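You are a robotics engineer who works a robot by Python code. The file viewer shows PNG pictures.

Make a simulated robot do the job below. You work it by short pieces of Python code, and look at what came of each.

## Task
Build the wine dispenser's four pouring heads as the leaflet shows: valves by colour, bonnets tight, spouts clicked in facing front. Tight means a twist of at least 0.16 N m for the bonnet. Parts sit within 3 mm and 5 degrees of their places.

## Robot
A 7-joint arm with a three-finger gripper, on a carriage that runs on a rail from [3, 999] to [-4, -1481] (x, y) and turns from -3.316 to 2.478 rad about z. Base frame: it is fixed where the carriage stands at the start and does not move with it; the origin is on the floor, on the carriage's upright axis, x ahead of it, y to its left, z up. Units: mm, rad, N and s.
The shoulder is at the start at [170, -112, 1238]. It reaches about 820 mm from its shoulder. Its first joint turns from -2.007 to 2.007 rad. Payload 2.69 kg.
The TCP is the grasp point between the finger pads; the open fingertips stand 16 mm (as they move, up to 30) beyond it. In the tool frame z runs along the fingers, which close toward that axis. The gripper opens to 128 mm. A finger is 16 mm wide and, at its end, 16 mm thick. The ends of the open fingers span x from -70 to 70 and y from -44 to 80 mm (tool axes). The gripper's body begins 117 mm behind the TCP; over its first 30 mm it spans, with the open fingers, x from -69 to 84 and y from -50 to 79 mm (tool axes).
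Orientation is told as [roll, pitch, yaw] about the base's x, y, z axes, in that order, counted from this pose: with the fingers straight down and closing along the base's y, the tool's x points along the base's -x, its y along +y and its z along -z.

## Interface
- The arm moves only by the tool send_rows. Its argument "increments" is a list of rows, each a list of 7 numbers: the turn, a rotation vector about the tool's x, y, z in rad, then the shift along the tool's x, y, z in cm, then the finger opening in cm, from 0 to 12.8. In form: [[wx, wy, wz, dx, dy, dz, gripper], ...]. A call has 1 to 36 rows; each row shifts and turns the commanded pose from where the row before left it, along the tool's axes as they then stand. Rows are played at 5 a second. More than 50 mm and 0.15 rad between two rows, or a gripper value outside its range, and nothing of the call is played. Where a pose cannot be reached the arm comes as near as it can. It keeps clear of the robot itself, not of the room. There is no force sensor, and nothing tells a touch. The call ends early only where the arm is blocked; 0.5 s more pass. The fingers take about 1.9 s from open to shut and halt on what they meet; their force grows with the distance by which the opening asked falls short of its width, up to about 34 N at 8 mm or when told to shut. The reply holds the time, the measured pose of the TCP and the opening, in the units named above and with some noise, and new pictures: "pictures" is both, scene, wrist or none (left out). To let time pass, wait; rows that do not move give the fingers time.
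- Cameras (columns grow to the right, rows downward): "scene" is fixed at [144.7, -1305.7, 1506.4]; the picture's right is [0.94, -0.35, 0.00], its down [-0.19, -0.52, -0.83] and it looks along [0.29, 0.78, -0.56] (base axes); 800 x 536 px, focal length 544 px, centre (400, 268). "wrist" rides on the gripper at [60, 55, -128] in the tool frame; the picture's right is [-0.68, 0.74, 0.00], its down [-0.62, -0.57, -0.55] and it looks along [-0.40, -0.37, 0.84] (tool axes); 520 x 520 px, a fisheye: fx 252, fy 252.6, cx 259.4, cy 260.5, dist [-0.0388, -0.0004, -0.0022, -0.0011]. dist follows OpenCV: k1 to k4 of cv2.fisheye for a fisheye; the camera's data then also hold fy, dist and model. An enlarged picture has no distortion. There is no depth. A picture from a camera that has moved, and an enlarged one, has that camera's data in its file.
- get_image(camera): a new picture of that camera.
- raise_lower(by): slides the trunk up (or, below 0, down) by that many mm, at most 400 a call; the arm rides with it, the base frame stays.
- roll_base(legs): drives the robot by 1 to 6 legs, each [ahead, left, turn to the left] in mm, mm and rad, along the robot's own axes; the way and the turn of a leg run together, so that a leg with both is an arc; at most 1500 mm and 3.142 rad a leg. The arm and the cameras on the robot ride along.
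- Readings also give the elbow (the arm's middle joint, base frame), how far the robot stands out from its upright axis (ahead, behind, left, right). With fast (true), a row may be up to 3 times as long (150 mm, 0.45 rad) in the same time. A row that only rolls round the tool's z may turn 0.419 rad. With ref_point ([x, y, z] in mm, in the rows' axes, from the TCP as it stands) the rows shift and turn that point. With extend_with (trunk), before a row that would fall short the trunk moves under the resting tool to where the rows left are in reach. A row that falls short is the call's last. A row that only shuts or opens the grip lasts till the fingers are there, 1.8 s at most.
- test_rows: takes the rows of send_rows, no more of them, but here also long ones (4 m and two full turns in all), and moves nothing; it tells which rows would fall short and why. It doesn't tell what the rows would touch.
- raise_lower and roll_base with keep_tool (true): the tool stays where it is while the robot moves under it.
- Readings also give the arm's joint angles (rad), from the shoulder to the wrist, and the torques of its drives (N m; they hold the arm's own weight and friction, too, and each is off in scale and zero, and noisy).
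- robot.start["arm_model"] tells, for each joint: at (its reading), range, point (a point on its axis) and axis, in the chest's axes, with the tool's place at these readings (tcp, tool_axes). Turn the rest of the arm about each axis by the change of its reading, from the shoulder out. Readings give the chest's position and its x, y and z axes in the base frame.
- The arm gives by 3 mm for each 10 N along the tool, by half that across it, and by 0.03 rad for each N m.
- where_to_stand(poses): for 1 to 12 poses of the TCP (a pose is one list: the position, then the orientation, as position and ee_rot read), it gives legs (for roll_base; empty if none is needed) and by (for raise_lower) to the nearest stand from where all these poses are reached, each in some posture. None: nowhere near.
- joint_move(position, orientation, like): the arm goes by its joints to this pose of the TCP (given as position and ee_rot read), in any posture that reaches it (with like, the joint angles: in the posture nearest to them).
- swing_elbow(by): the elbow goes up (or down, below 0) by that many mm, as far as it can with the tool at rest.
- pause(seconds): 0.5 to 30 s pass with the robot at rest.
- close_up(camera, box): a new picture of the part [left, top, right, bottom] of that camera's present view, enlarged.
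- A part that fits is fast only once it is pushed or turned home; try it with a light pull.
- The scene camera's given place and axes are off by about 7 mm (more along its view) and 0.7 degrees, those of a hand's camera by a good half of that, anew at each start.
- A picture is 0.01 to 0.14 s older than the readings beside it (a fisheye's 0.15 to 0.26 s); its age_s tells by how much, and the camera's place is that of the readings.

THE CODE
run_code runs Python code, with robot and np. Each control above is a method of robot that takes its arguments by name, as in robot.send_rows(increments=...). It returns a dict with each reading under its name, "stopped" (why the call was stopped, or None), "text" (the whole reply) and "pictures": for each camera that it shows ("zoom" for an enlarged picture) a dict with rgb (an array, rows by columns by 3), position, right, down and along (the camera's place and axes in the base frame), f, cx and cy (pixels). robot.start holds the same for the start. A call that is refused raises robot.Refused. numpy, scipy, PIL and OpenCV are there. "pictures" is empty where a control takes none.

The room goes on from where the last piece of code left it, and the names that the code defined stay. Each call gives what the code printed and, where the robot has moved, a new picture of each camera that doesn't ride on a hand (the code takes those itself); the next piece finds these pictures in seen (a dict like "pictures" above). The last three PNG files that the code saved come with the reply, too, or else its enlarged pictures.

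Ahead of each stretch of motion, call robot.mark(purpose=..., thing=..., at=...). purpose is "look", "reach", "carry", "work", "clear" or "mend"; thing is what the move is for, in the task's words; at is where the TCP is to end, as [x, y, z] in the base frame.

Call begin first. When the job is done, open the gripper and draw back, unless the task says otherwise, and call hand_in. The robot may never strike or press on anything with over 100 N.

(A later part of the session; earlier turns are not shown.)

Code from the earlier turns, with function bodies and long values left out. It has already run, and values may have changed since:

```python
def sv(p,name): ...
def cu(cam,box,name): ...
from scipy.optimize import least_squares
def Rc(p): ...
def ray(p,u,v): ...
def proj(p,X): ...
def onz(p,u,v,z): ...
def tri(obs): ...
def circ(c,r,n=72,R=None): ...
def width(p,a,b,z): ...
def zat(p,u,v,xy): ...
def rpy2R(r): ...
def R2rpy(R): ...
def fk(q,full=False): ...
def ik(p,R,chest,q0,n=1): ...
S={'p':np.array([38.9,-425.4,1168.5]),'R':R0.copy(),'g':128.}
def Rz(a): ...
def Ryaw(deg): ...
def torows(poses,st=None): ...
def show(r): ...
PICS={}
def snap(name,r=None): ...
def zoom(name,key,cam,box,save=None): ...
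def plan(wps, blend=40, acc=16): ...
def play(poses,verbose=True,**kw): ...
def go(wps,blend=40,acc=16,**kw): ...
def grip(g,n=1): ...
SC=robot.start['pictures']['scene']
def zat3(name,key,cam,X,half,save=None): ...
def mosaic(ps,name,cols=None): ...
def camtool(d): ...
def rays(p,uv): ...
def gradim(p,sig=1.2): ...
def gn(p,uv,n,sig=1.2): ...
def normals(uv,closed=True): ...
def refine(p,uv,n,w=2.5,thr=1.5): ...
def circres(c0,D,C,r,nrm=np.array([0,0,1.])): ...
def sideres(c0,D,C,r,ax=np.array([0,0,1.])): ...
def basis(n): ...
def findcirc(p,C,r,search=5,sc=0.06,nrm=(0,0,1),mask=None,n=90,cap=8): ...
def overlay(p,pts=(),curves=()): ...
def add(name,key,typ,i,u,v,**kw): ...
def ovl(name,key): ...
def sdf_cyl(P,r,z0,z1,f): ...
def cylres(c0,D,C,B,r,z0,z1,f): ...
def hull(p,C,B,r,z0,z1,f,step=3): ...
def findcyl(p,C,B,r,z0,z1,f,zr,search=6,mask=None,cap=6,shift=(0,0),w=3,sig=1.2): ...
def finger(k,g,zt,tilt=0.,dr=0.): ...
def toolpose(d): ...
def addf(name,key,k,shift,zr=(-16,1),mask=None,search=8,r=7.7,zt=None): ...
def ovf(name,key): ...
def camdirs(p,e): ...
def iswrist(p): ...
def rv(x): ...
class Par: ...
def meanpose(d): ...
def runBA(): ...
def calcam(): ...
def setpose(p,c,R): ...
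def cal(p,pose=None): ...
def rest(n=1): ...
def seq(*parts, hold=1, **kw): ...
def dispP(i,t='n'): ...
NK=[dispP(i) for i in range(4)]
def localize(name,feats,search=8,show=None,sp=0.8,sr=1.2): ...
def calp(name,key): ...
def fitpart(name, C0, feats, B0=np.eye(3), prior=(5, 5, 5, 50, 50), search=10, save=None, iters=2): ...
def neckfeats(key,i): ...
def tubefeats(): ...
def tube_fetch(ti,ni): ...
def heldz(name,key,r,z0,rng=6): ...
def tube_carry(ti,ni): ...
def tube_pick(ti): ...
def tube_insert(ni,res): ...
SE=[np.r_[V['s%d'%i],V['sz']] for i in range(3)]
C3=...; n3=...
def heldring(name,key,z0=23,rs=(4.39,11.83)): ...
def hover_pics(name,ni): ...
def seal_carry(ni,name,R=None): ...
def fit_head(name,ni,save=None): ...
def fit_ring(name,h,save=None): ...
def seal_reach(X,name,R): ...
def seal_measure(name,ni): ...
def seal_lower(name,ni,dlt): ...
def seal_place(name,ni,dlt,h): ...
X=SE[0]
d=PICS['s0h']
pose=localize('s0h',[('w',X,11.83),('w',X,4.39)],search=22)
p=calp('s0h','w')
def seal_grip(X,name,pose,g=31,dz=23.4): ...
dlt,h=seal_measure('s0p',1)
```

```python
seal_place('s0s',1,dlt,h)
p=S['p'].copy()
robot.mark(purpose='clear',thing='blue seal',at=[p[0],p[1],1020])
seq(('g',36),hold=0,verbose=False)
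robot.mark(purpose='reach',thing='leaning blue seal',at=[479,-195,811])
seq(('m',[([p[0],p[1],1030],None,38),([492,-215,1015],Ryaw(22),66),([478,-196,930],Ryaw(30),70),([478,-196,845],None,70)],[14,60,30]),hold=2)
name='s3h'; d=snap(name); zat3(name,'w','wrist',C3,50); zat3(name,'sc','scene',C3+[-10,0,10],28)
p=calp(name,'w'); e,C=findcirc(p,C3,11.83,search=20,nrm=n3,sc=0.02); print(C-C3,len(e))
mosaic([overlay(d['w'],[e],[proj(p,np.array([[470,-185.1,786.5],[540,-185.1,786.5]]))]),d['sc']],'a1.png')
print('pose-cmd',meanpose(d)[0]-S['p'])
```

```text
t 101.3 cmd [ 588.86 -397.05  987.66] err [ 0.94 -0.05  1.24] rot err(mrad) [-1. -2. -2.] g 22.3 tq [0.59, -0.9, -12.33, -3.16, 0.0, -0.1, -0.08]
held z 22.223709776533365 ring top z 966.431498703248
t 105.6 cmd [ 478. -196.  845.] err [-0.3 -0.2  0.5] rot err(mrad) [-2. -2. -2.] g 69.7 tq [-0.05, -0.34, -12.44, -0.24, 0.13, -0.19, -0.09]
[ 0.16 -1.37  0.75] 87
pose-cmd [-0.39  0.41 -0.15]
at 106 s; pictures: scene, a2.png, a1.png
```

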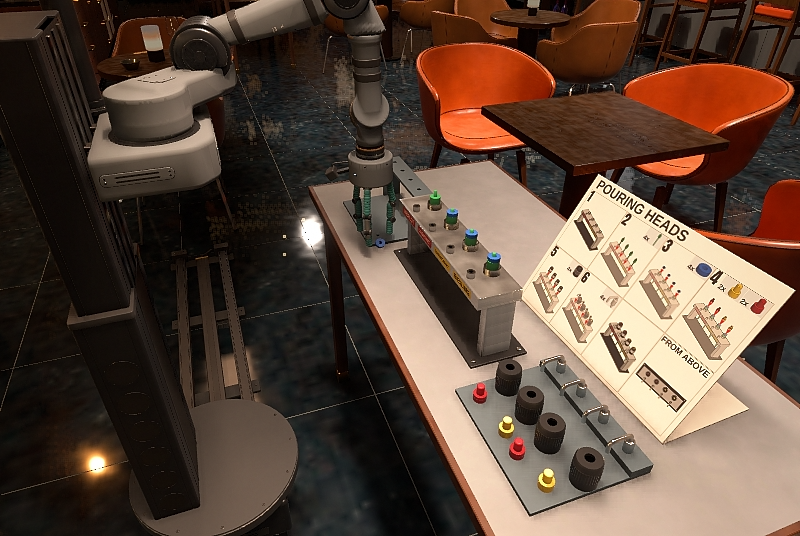

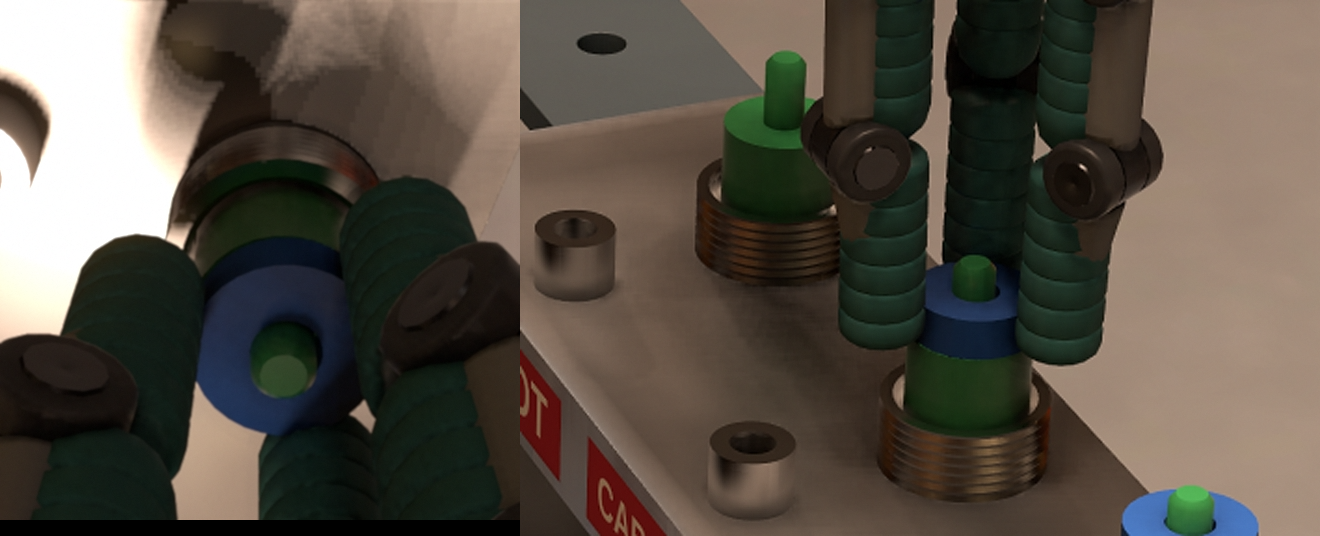

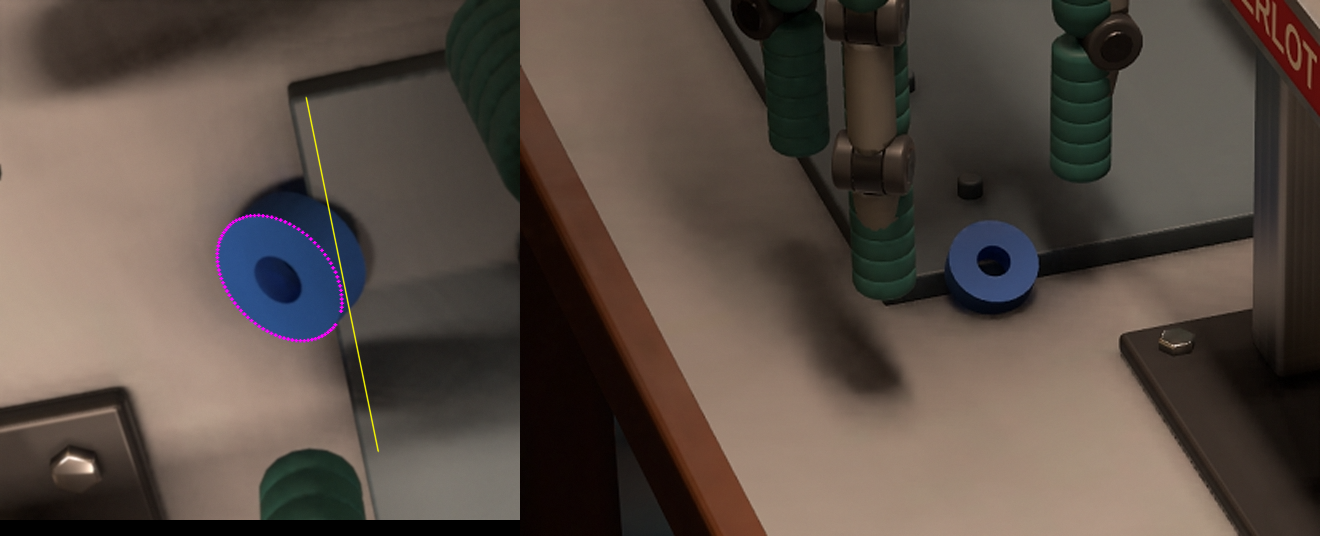

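```python
def tipheights(name,key,ks=(0,1,2),zt=29):
    d=PICS[name]; P_,R_=d.get('pose') or meanpose(d); p=calp(name,key); out=[]
    for k in ks:
        C,B=finger(k,d['g'],zt); e,_=findcyl(p,P_+R_@C,R_@B,7.86,-60,0,2.7,(-10,1),search=10); D=rays(p,e)
        s=least_squares(lambda x:cylres(p['position'],D,P_+R_@(C+[0,0,x[0]])+x[1]*p['right'],R_@B,7.86,-60,0,2.7),[0,0.],loss='cauchy',f_scale=.2)
        out.append((k,round(zt+s.x[0],1),round(s.x[1],1)))
    return out
d=PICS['s3h']; mp=meanpose(d); d['pose']=(mp[0]-(C-C3),mp[1]); off=d['pose'][0]-S['p']; print(off)
th=tipheights('s3h','sc'); print(th)
zt=np.mean([t[1] for t in th]); assert 27<zt<31.5
def axisC(x,y,ztip,g=70): return np.array([x-(g/2+8),y,ztip+zt])-off
robot.mark(purpose='work',thing='leaning blue seal',at=axisC(504,-188,787.8).tolist())
seq(('m',[(axisC(512.5,-171.5,806),None,70,20),(axisC(512.5,-171.5,787.8),None,70,10)],5),('m',[(axisC(504,-188.5,787.8),None,70,4)]),hold=2)
name='s3a'; d=snap(name); zat3(name,'w','wrist',C3+[-5,-8,0],50); zat3(name,'sc','scene',C3+[-10,0,10],28)
mosaic([d['w'],d['sc']],'a1.png')
```

```text
[-0.54  1.78 -0.9 ]
[(0, np.float64(29.9), np.float64(0.4)), (1, np.float64(30.3), np.float64(0.5)), (2, np.float64(30.0), np.float64(0.8))]
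t 108.9 cmd [ 461.54 -190.28  818.76] err [ 2.36 -2.12 -0.36] rot err(mrad) [-2. -2. -2.] g 69.7 tq [0.14, -0.49, -12.03, 0.02, 0.02, -0.01, -0.04]
at 109 s; pictures: scene, a1.png
```

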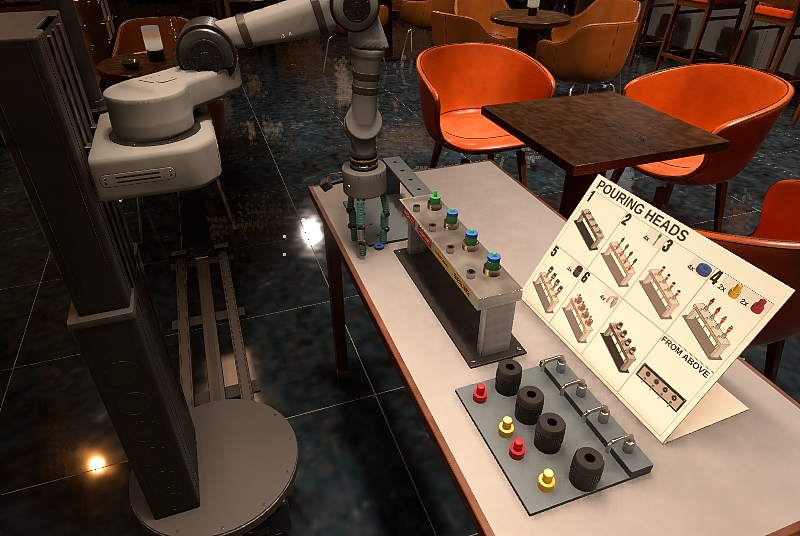

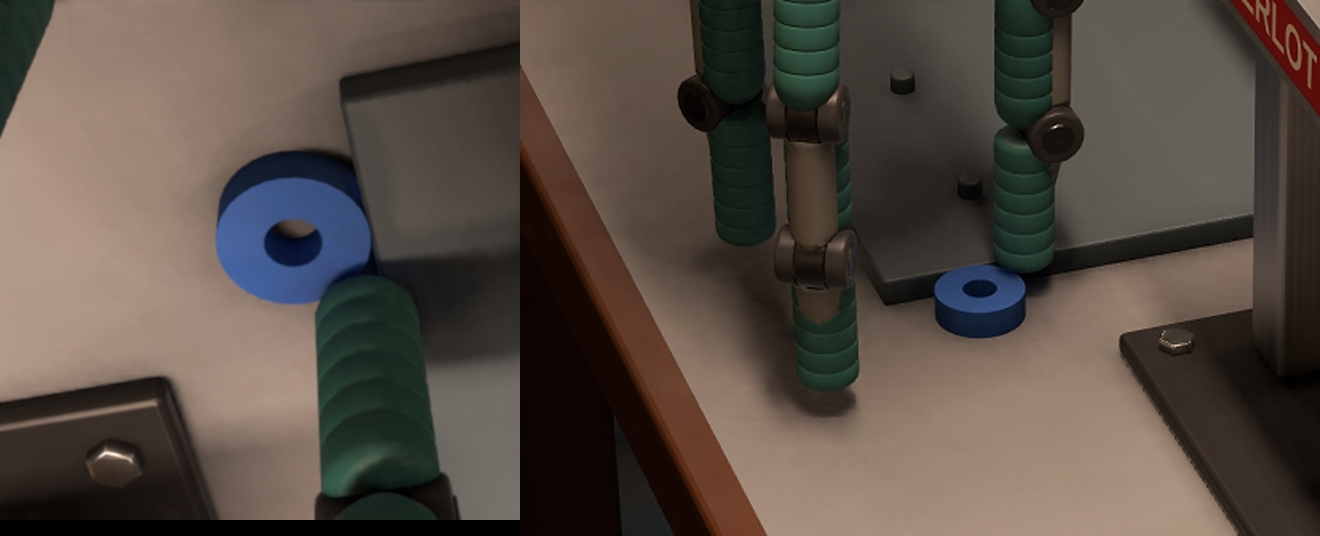

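```python
def ring_flat(name,z=786.5,guess=None,uv=None):
    d=PICS[name]; p=calp(name,'sc'); X=onz(p,*uv,z) if uv else np.array(guess,float)
    e,_=findcirc(p,X,11.83,search=8,sc=0.02); D=rays(p,e)
    s=least_squares(lambda x:circres(p['position'],D,np.r_[x,z],11.83),X[:2],loss='cauchy',f_scale=.2); X=np.r_[s.x,z]
    return X
X=ring_flat('s3a',uv=(460,288)); print(X)
pose=localize('s3a',[('w',X,11.83),('w',X,4.39)],search=20)
p=calp('s3a','w'); print('tray edge',onz(p,342,92,786.5),onz(p,408,420,786.5),'base corner',onz(p,160,392,783.5))
print(tipheights('s3a','sc',ks=(0,1,2),zt=30))
```

```text
[ 491.97 -197.87  786.5 ]
loc: shift [-0.41  3.12 -0.19] rot [0.04 0.01 0.04] rms 0.031 [80, 90] pose-cmd [ 0.76  1.18 -1.31] [-2.9 -0.9 -2.1]
tray edge [ 467.97 -185.44  786.5 ] [ 531.79 -187.03  786.5 ] base corner [ 519.27 -227.05  783.5 ]
[(0, np.float64(30.0), np.float64(1.2)), (1, np.float64(30.4), np.float64(1.5)), (2, np.float64(30.6), np.float64(1.5))]
at 109 s; pictures: none, as the robot has not moved
```

```python
off=np.array([0.5,1.2,-1.0])
robot.mark(purpose='reach',thing='blue seal',at=[466,-200,810])
A=lambda x,y,z: np.array([x,y,z])-off
seq(('m',[(A(467.5,-196,818.5),None,81,6)]),('w',1),('m',[(A(467.5,-196,810),None,81,6)]),('m',[(A(462,-196,810),None,35,0.75)]),hold=3)
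name='s3b'; d=snap(name); zat3(name,'w','wrist',[468,-201,786],45); zat3(name,'sc','scene',[468,-201,796],28)
mosaic([d['w'],d['sc']],'a1.png')
```

```text
t 114.1 cmd [ 461.5 -197.2  811. ] err [ 1.   0.1 -0.2] rot err(mrad) [-3. -3. -2.] g 34.6 tq [0.18, -0.55, -11.93, 0.48, 0.1, -0.09, -0.09]
at 114 s; pictures: scene, a1.png
```

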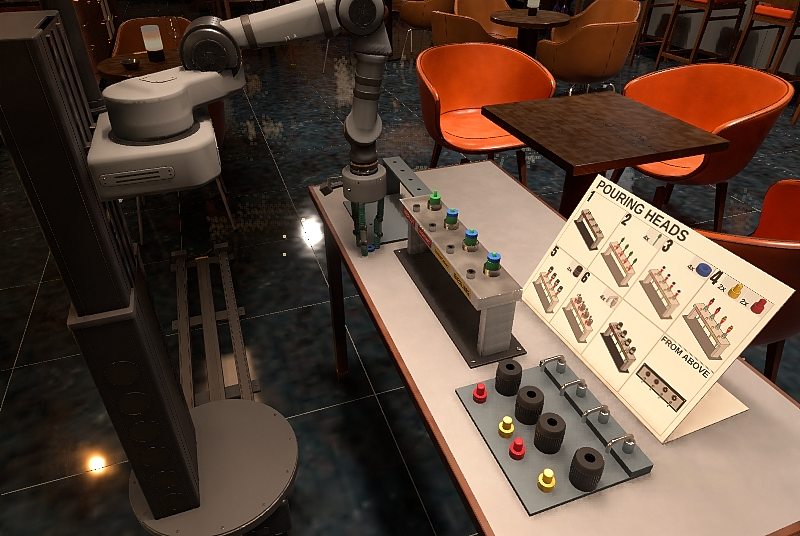

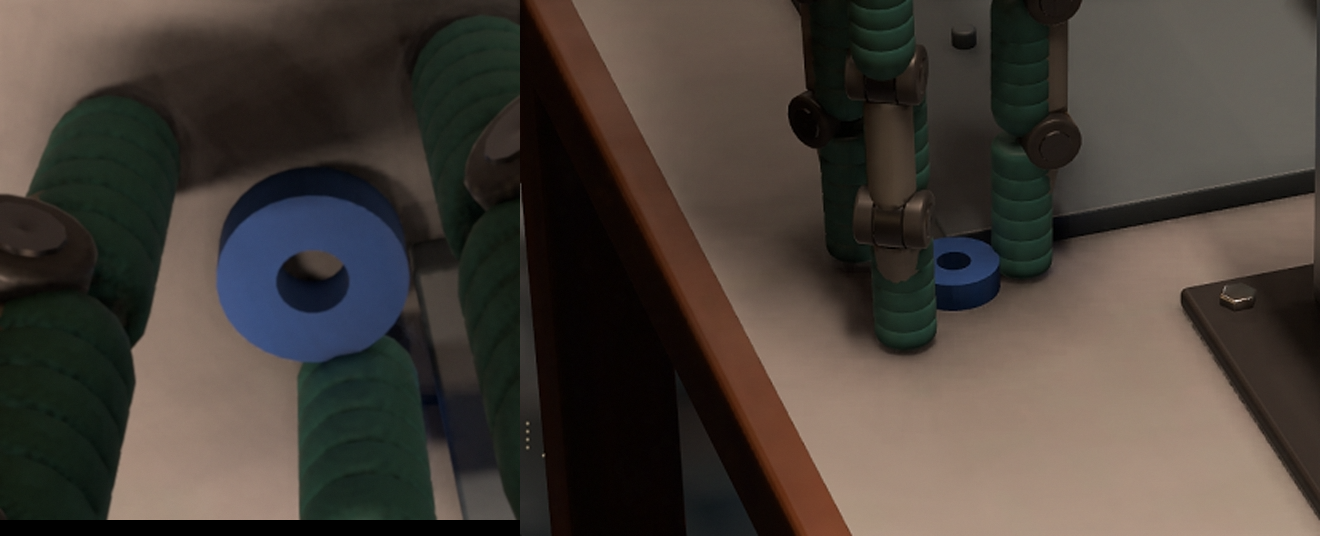

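```python
X=ring_flat('s3b',uv=(434,260)); print(X)
pose=localize('s3b',[('w',X,11.83),('w',X,4.39)],search=20)
off=pose[0]-S['p']; t=np.r_[X[0]-1.2,X[1],X[2]+23.2]-off; print(t-S['p']); assert np.linalg.norm(t-S['p'])<9 and X[0]<471
seq(('m',[(t,None,33,5)]),('w',1),('g',18),hold=2)
name='s3g'; d=snap(name); zoom(name,'wf','wrist',[215,180,305,270]); zat3(name,'sc','scene',X+[0,0,10],24)
h,im=heldring(name,'wf'); mosaic([im,d['sc']],'a2.png'); assert abs(d['g']-23)<1.6 and abs(h[2]-22.5)<2.8 and np.abs(h[3:]).max()<80 and np.linalg.norm(h[:2])<1.5
p=S['p'].copy(); N=NK[0]; robot.mark(purpose='carry',thing='blue seal',at=[N[0],N[1],989])
seq(('m',[([p[0]-2,p[1]-2,830],None,18,25),([p[0],p[1],950],None,18),([p[0]+35,p[1]-30,1032],Ryaw(0),18),([N[0]-15,N[1]+15,1032],Ryaw(-28),18),([N[0]-.5,N[1],1023],Ryaw(-30),18)],[8,50,40,10]),hold=2)
hover_pics('s3p',0); dlt,h=seal_measure('s3p',0)
```

```text
[ 468.07 -198.23  786.5 ]
loc: shift [-0.33  0.49 -1.41] rot [0.01 0.07 0.  ] rms 0.036 [85, 90] pose-cmd [-0.09  1.01 -1.46] [-2.1 -1.7 -1.5]
[ 5.46 -2.04  0.16]
t 116.0 cmd [ 466.96 -199.24  811.16] err [-0.36 -0.96  0.94] rot err(mrad) [-2. -2. -4.] g 22.3 tq [0.11, -0.56, -12.01, 0.41, 0.06, -0.09, -0.09]
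held [-0.13 -0.57 23.71 12.28  0.91] [90, 45]
t 119.3 cmd [ 588.89 -307.05 1023.  ] err [ 1.31 -1.15 -0.4 ] rot err(mrad) [-1. -2.  2.] g 22.3 tq [-0.21, -0.06, -13.52, -3.64, 0.15, -0.19, -0.04]
held [-0.17 -0.5  23.81 16.4   4.65] [88, 54]
loc: shift [ 0.21  0.61 -0.33] rot [ 0.09  0.02 -0.22] rms 0.071 [62, 90] pose-cmd [ 0.98 -0.   -1.05] [ 0.5 -1.9  1.1]
part [ 590.19 -307.17  956.94] axis lean(mrad) [ 1.  -0.2] med res 0.036 [81, 51]
part [ 589.95 -307.68  997.96] axis lean(mrad) [ 5.3 -7.1] med res 0.074 [89, 53, 65, 90, 45]
head-neck [ 0.81 -0.12 14.03] ring bottom - head [-0.29 -0.45 33.02] by wrist only [-0.37 -0.38 33.19]
at 119 s; pictures: scene, a2.png, a3.png
```

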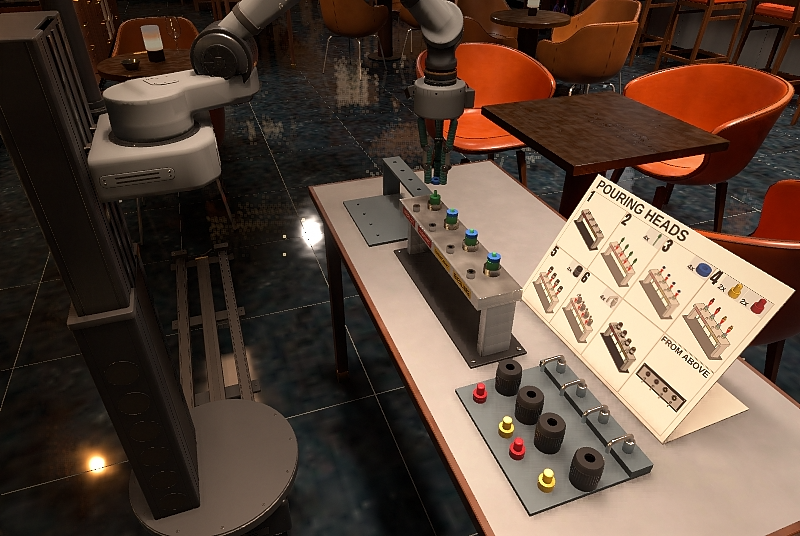

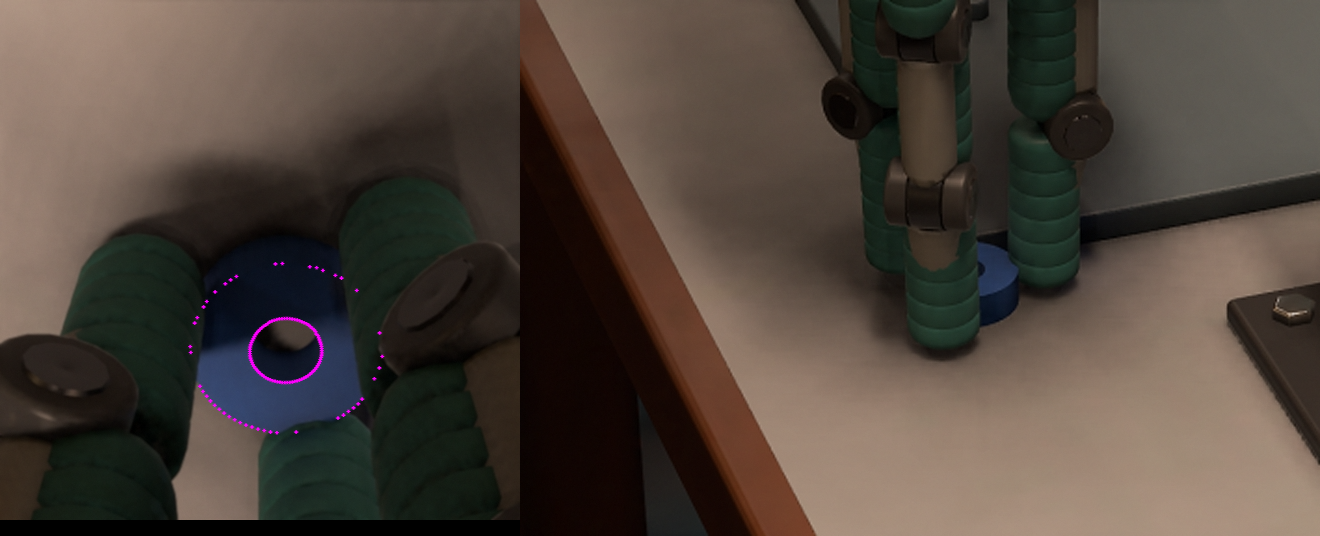

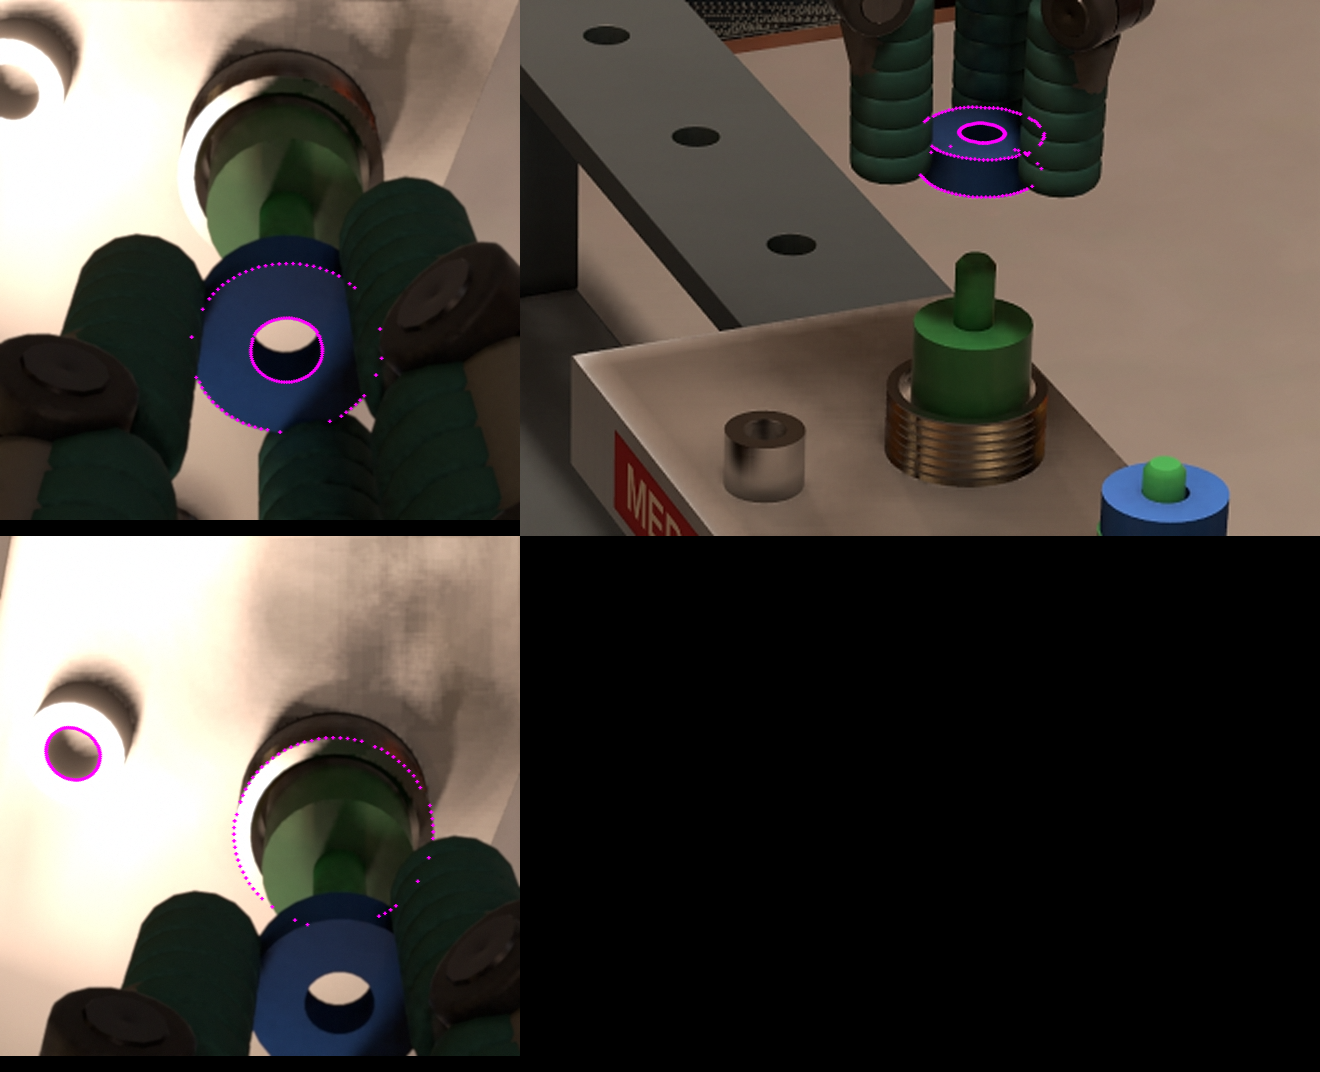

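```python
seal_place('s3s',0,dlt,h)
TZ=786.5
sc0=cal(SC)
VA=[onz(sc0,*uv,TZ+32) for uv in ((480.5,385.5),(507,418.5),(518.5,440),(548.5,470.5))]
BO=[onz(sc0,*uv,TZ+53) for uv in ((510,367),(530.7,394),(552,422),(590,457.5))]
print(VA,BO)
for i in range(4): zat3('sc','v%d'%i,'scene',VA[i]-[0,0,15],22); zat3('sc','b%d'%i,'scene',BO[i]-[0,0,25],30)
mosaic([PICS['sc']['v%d'%i] for i in range(4)],'a1.png',2); mosaic([PICS['sc']['b%d'%i] for i in range(4)],'a3.png',2)
```

```text
t 121.2 cmd [ 589.22 -306.63  989.39] err [-0.12 -0.67  0.41] rot err(mrad) [-1. -2.  2.] g 22.3 tq [-0.07, -0.47, -13.31, -3.32, 0.03, -0.05, -0.07]
held z 22.81309025680152 ring top z 967.2182615050214
[array([ 497.2 , -732.23,  818.5 ]), array([ 504.31, -809.95,  818.5 ]), array([ 500.24, -852.5 ,  818.5 ]), array([ 513.51, -914.12,  818.5 ])] [array([ 553.14, -728.55,  839.5 ]), array([ 553.94, -793.85,  839.5 ]), array([ 554.44, -854.36,  839.5 ]), array([ 569.78, -927.76,  839.5 ])]
at 121 s; pictures: scene, a2.png, a1.png, a3.png
```

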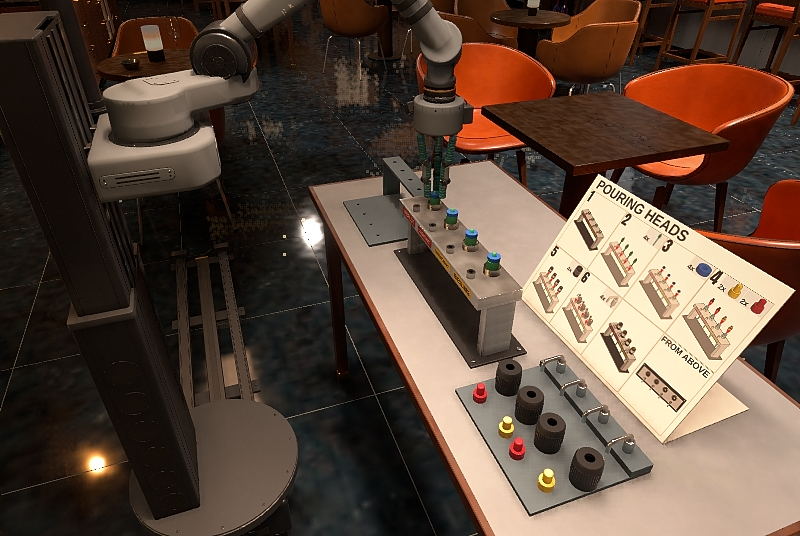

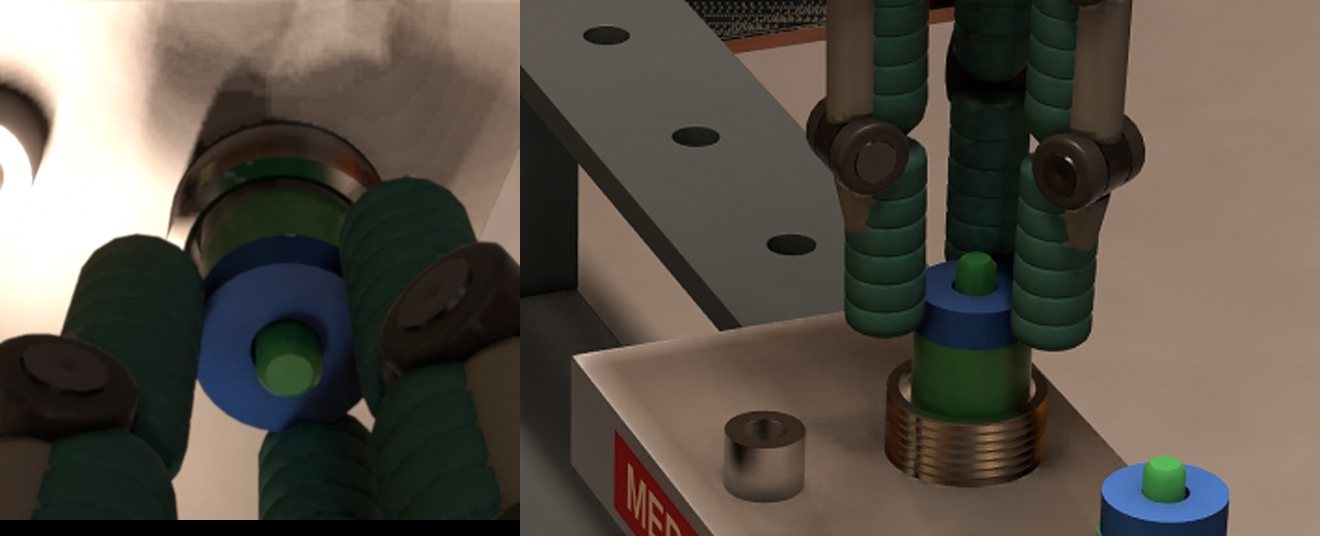

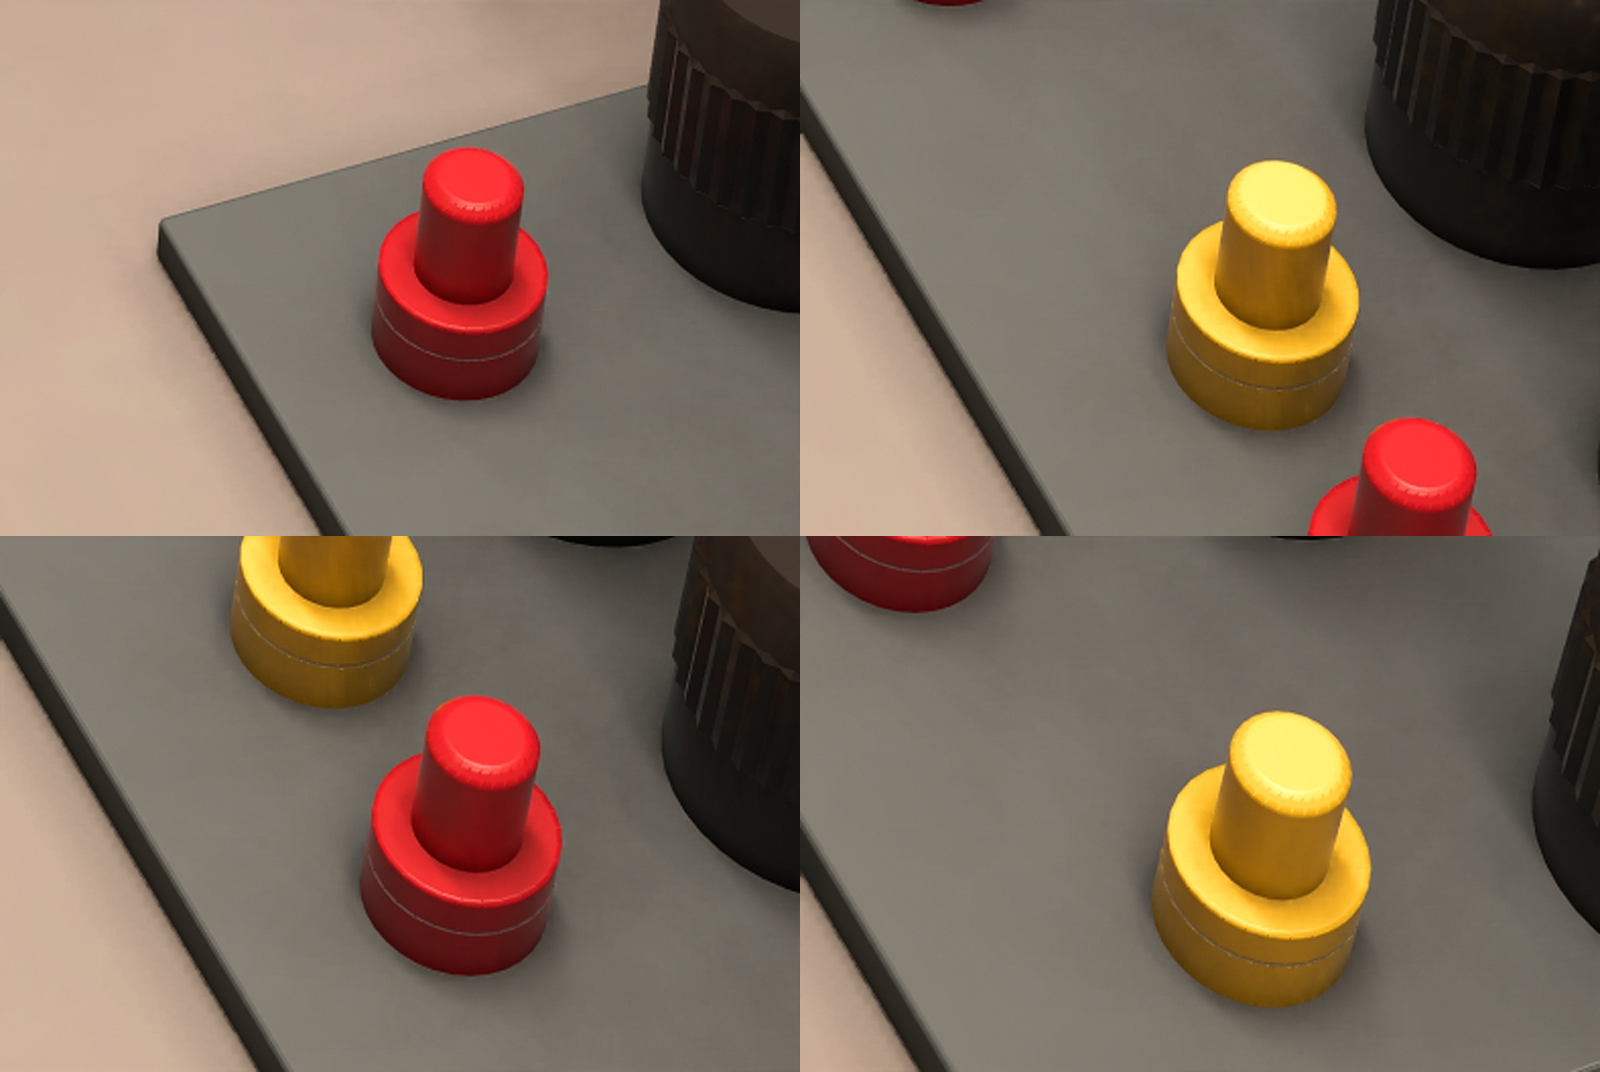

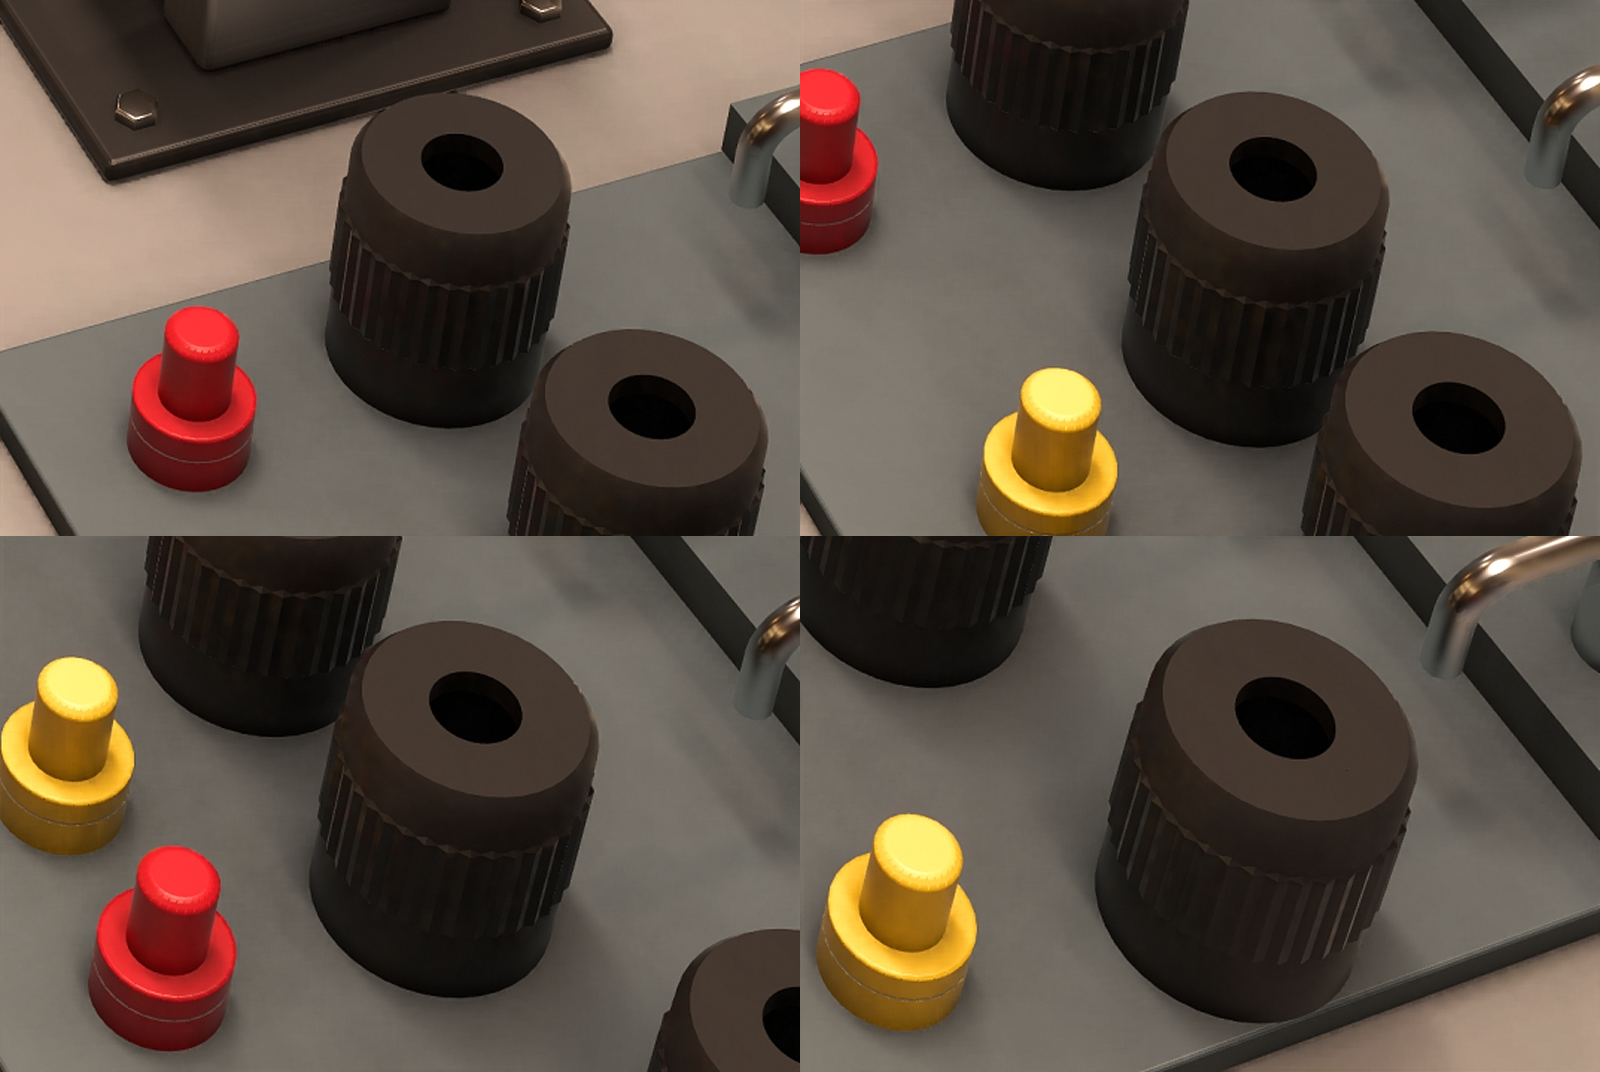

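```python
pv=calp('t3i','v0'); pb=calp('t3i','b0')
print(tri([(cal(PICS['sc']['v0']),473,178),(pv,303,270)]),tri([(cal(PICS['sc']['v1']),482,196),(pv,156,494)]))
print(tri([(cal(PICS['sc']['b0']),462,162),(pb,307,276)]),tri([(cal(PICS['sc']['b1']),473,169),(pb,132,465)]))
def fitshape(p,xy,feats,z0):
    # each feature: ('circ',r,z) or ('cyl',r,z0,z1,f,zr); returns edges
    ob=[]
    for f in feats:
        C=np.r_[xy,z0]
        if f[0]=='circ': e,_=findcirc(p,C+[0,0,f[2]],f[1],search=f[3] if len(f)>3 else 8,sc=0.04)
        else: e,_=findcyl(p,C,np.eye(3),*f[1:5],f[5],search=8)
        ob.append((f,e,rays(p,e)))
    return ob
ims=[]
for i in range(4):
    p=cal(PICS['sc']['v%d'%i]); X=onz(p,*[(473,178),(482,196),(483,197),(491,216)][i],TZ+32)
    ob=fitshape(p,X[:2],[('cyl',6.8,0,32,1.5,(22,33)),('cyl',11.8,0,14,.5,(-1,6)),('circ',11.6,14)],TZ)
    def fn(x):
        C=np.r_[x[:2],TZ]
        return np.r_[cylres(p['position'],ob[0][2],C,np.eye(3),x[2],0,x[3],1.5),cylres(p['position'],ob[1][2],C,np.eye(3),x[4],0,14,.5),circres(p['position'],ob[2][2],C+[0,0,x[5]],x[4]-.2)]
    s=least_squares(fn,np.r_[X[:2],6.8,32,11.8,14],loss='cauchy',f_scale=.15); print('valve',i,s.x); VA[i]=np.r_[s.x[:2],TZ]
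    if i in(0,3): ims.append(overlay(p,[o[1] for o in ob]))
for i in range(4):
    p=cal(PICS['sc']['b%d'%i]); X=onz(p,*[(462,162),(473,169),(476,171),(485,182)][i],TZ+52)
    ob=fitshape(p,X[:2],[('circ',7.7,52,4),('circ',18.8,52,4),('cyl',21.5,0,50,.3,(-1,8))],TZ)
    def fn(x):
        C=np.r_[x[:2],TZ]
        return np.r_[circres(p['position'],ob[0][2],C+[0,0,x[2]],x[3]),circres(p['position'],ob[1][2],C+[0,0,x[2]],x[4]),cylres(p['position'],ob[2][2],C,np.eye(3),x[5],0,50,.3)]
    s=least_squares(fn,np.r_[X[:2],52,7.7,18.8,21.5],loss='cauchy',f_scale=.15); print('bonnet',i,s.x); BO[i]=np.r_[s.x[:2],TZ]
    if i in(0,3): ims.append(overlay(p,[o[1] for o in ob]))
mosaic(ims,'a1.png',2)
```

```text
(array([ 497.63, -732.1 ,  818.14]), array([0.62, 0.62])) (array([ 504.44, -811.47,  818.  ]), array([0.26, 0.26]))
(array([ 554.8 , -726.45,  837.37]), array([0.16, 0.16])) (array([ 555.97, -792.91,  837.26]), array([0.19, 0.19]))
valve 0 [ 498.26 -732.56    6.93   31.58   11.93   14.07]
valve 1 [ 504.64 -811.9     6.95   31.62   11.99   13.87]
valve 2 [ 500.42 -854.01    6.95   31.57   11.97   13.83]
valve 3 [ 512.41 -916.89    6.98   31.64   11.97   13.82]
bonnet 0 [ 555.11 -726.34   50.6     7.72   19.01   21.05]
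bonnet 1 [ 556.28 -792.84   50.58    7.73   19.01   21.08]
bonnet 2 [ 556.07 -853.05   50.69    7.73   19.01   20.99]
bonnet 3 [ 570.65 -926.98   50.65    7.73   19.     21.04]
at 121 s; pictures: a1.png
```

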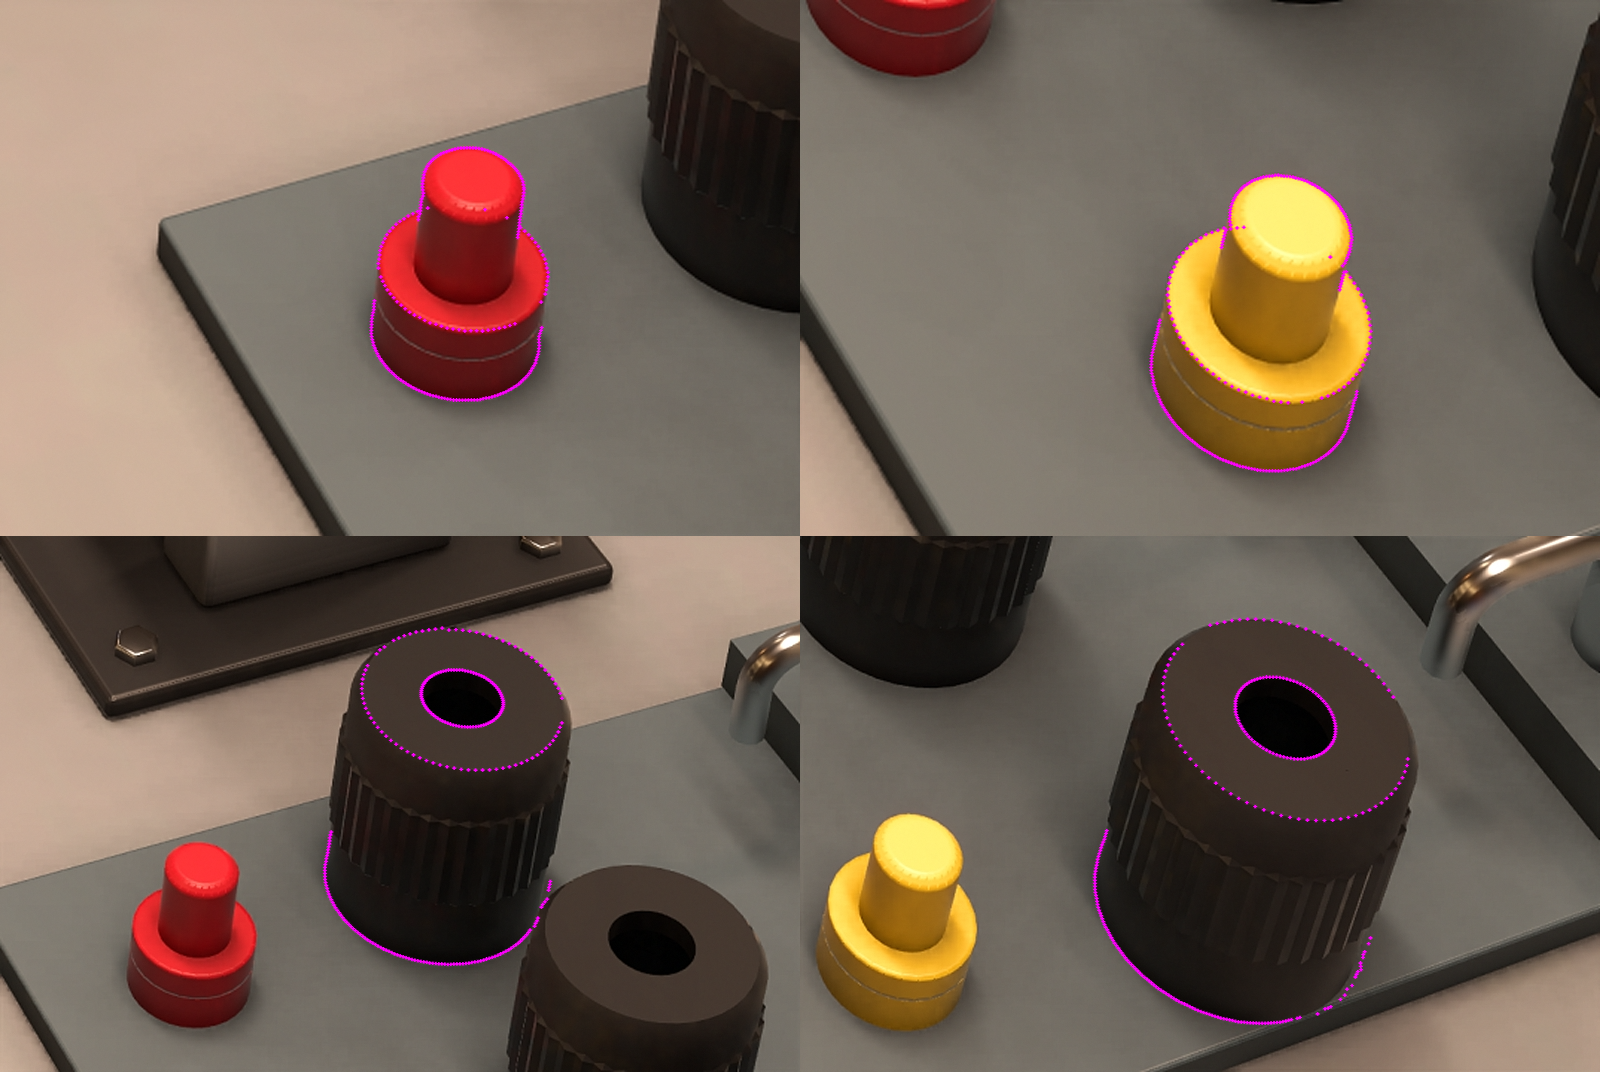

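```python
p=S['p'].copy()
robot.mark(purpose='clear',thing='blue seal',at=[p[0],p[1],1030])
seq(('g',34),('m',[([p[0],p[1],1030],None,32)]),hold=0)
off=np.array([0,380,0])
wp=[[589,-687,1030],[498,-732,950],[498,-732,832],[498,-732,1050],[589,-307,1060],[589,-307,1000],[589,-307,1100],[512,-917,1050],[512,-917,832],[570,-927,840],[570,-927,1100],[589,-577,1100]]
r=robot.test_rows(increments=torows([(np.array(w_)+off,S['R'],30) for w_ in wp])); print(r['text'])
wp=[[589,-687,1030],[660,-916,1000],[660,-916,830]]
r=robot.test_rows(increments=torows([(np.array(w_)+off,S['R'],30) for w_ in wp])); print(r['text'])
for i in range(4): zat3('sc','h%d'%i,'scene',NK[i]+[0,0,18],22)
mosaic([PICS['sc']['h%d'%i] for i in range(4)],'a1.png',2)
```

```text
t 123.3 cmd [ 589.22 -306.63 1030.  ] err [0.38 0.03 0.8 ] rot err(mrad) [-0. -7.  1.] g 31.5 tq [0.42, -0.61, -12.8, -4.14, 0.1, -0.05, -0.09]
every row is in reach
every row is in reach
at 123 s; pictures: scene, a1.png
```

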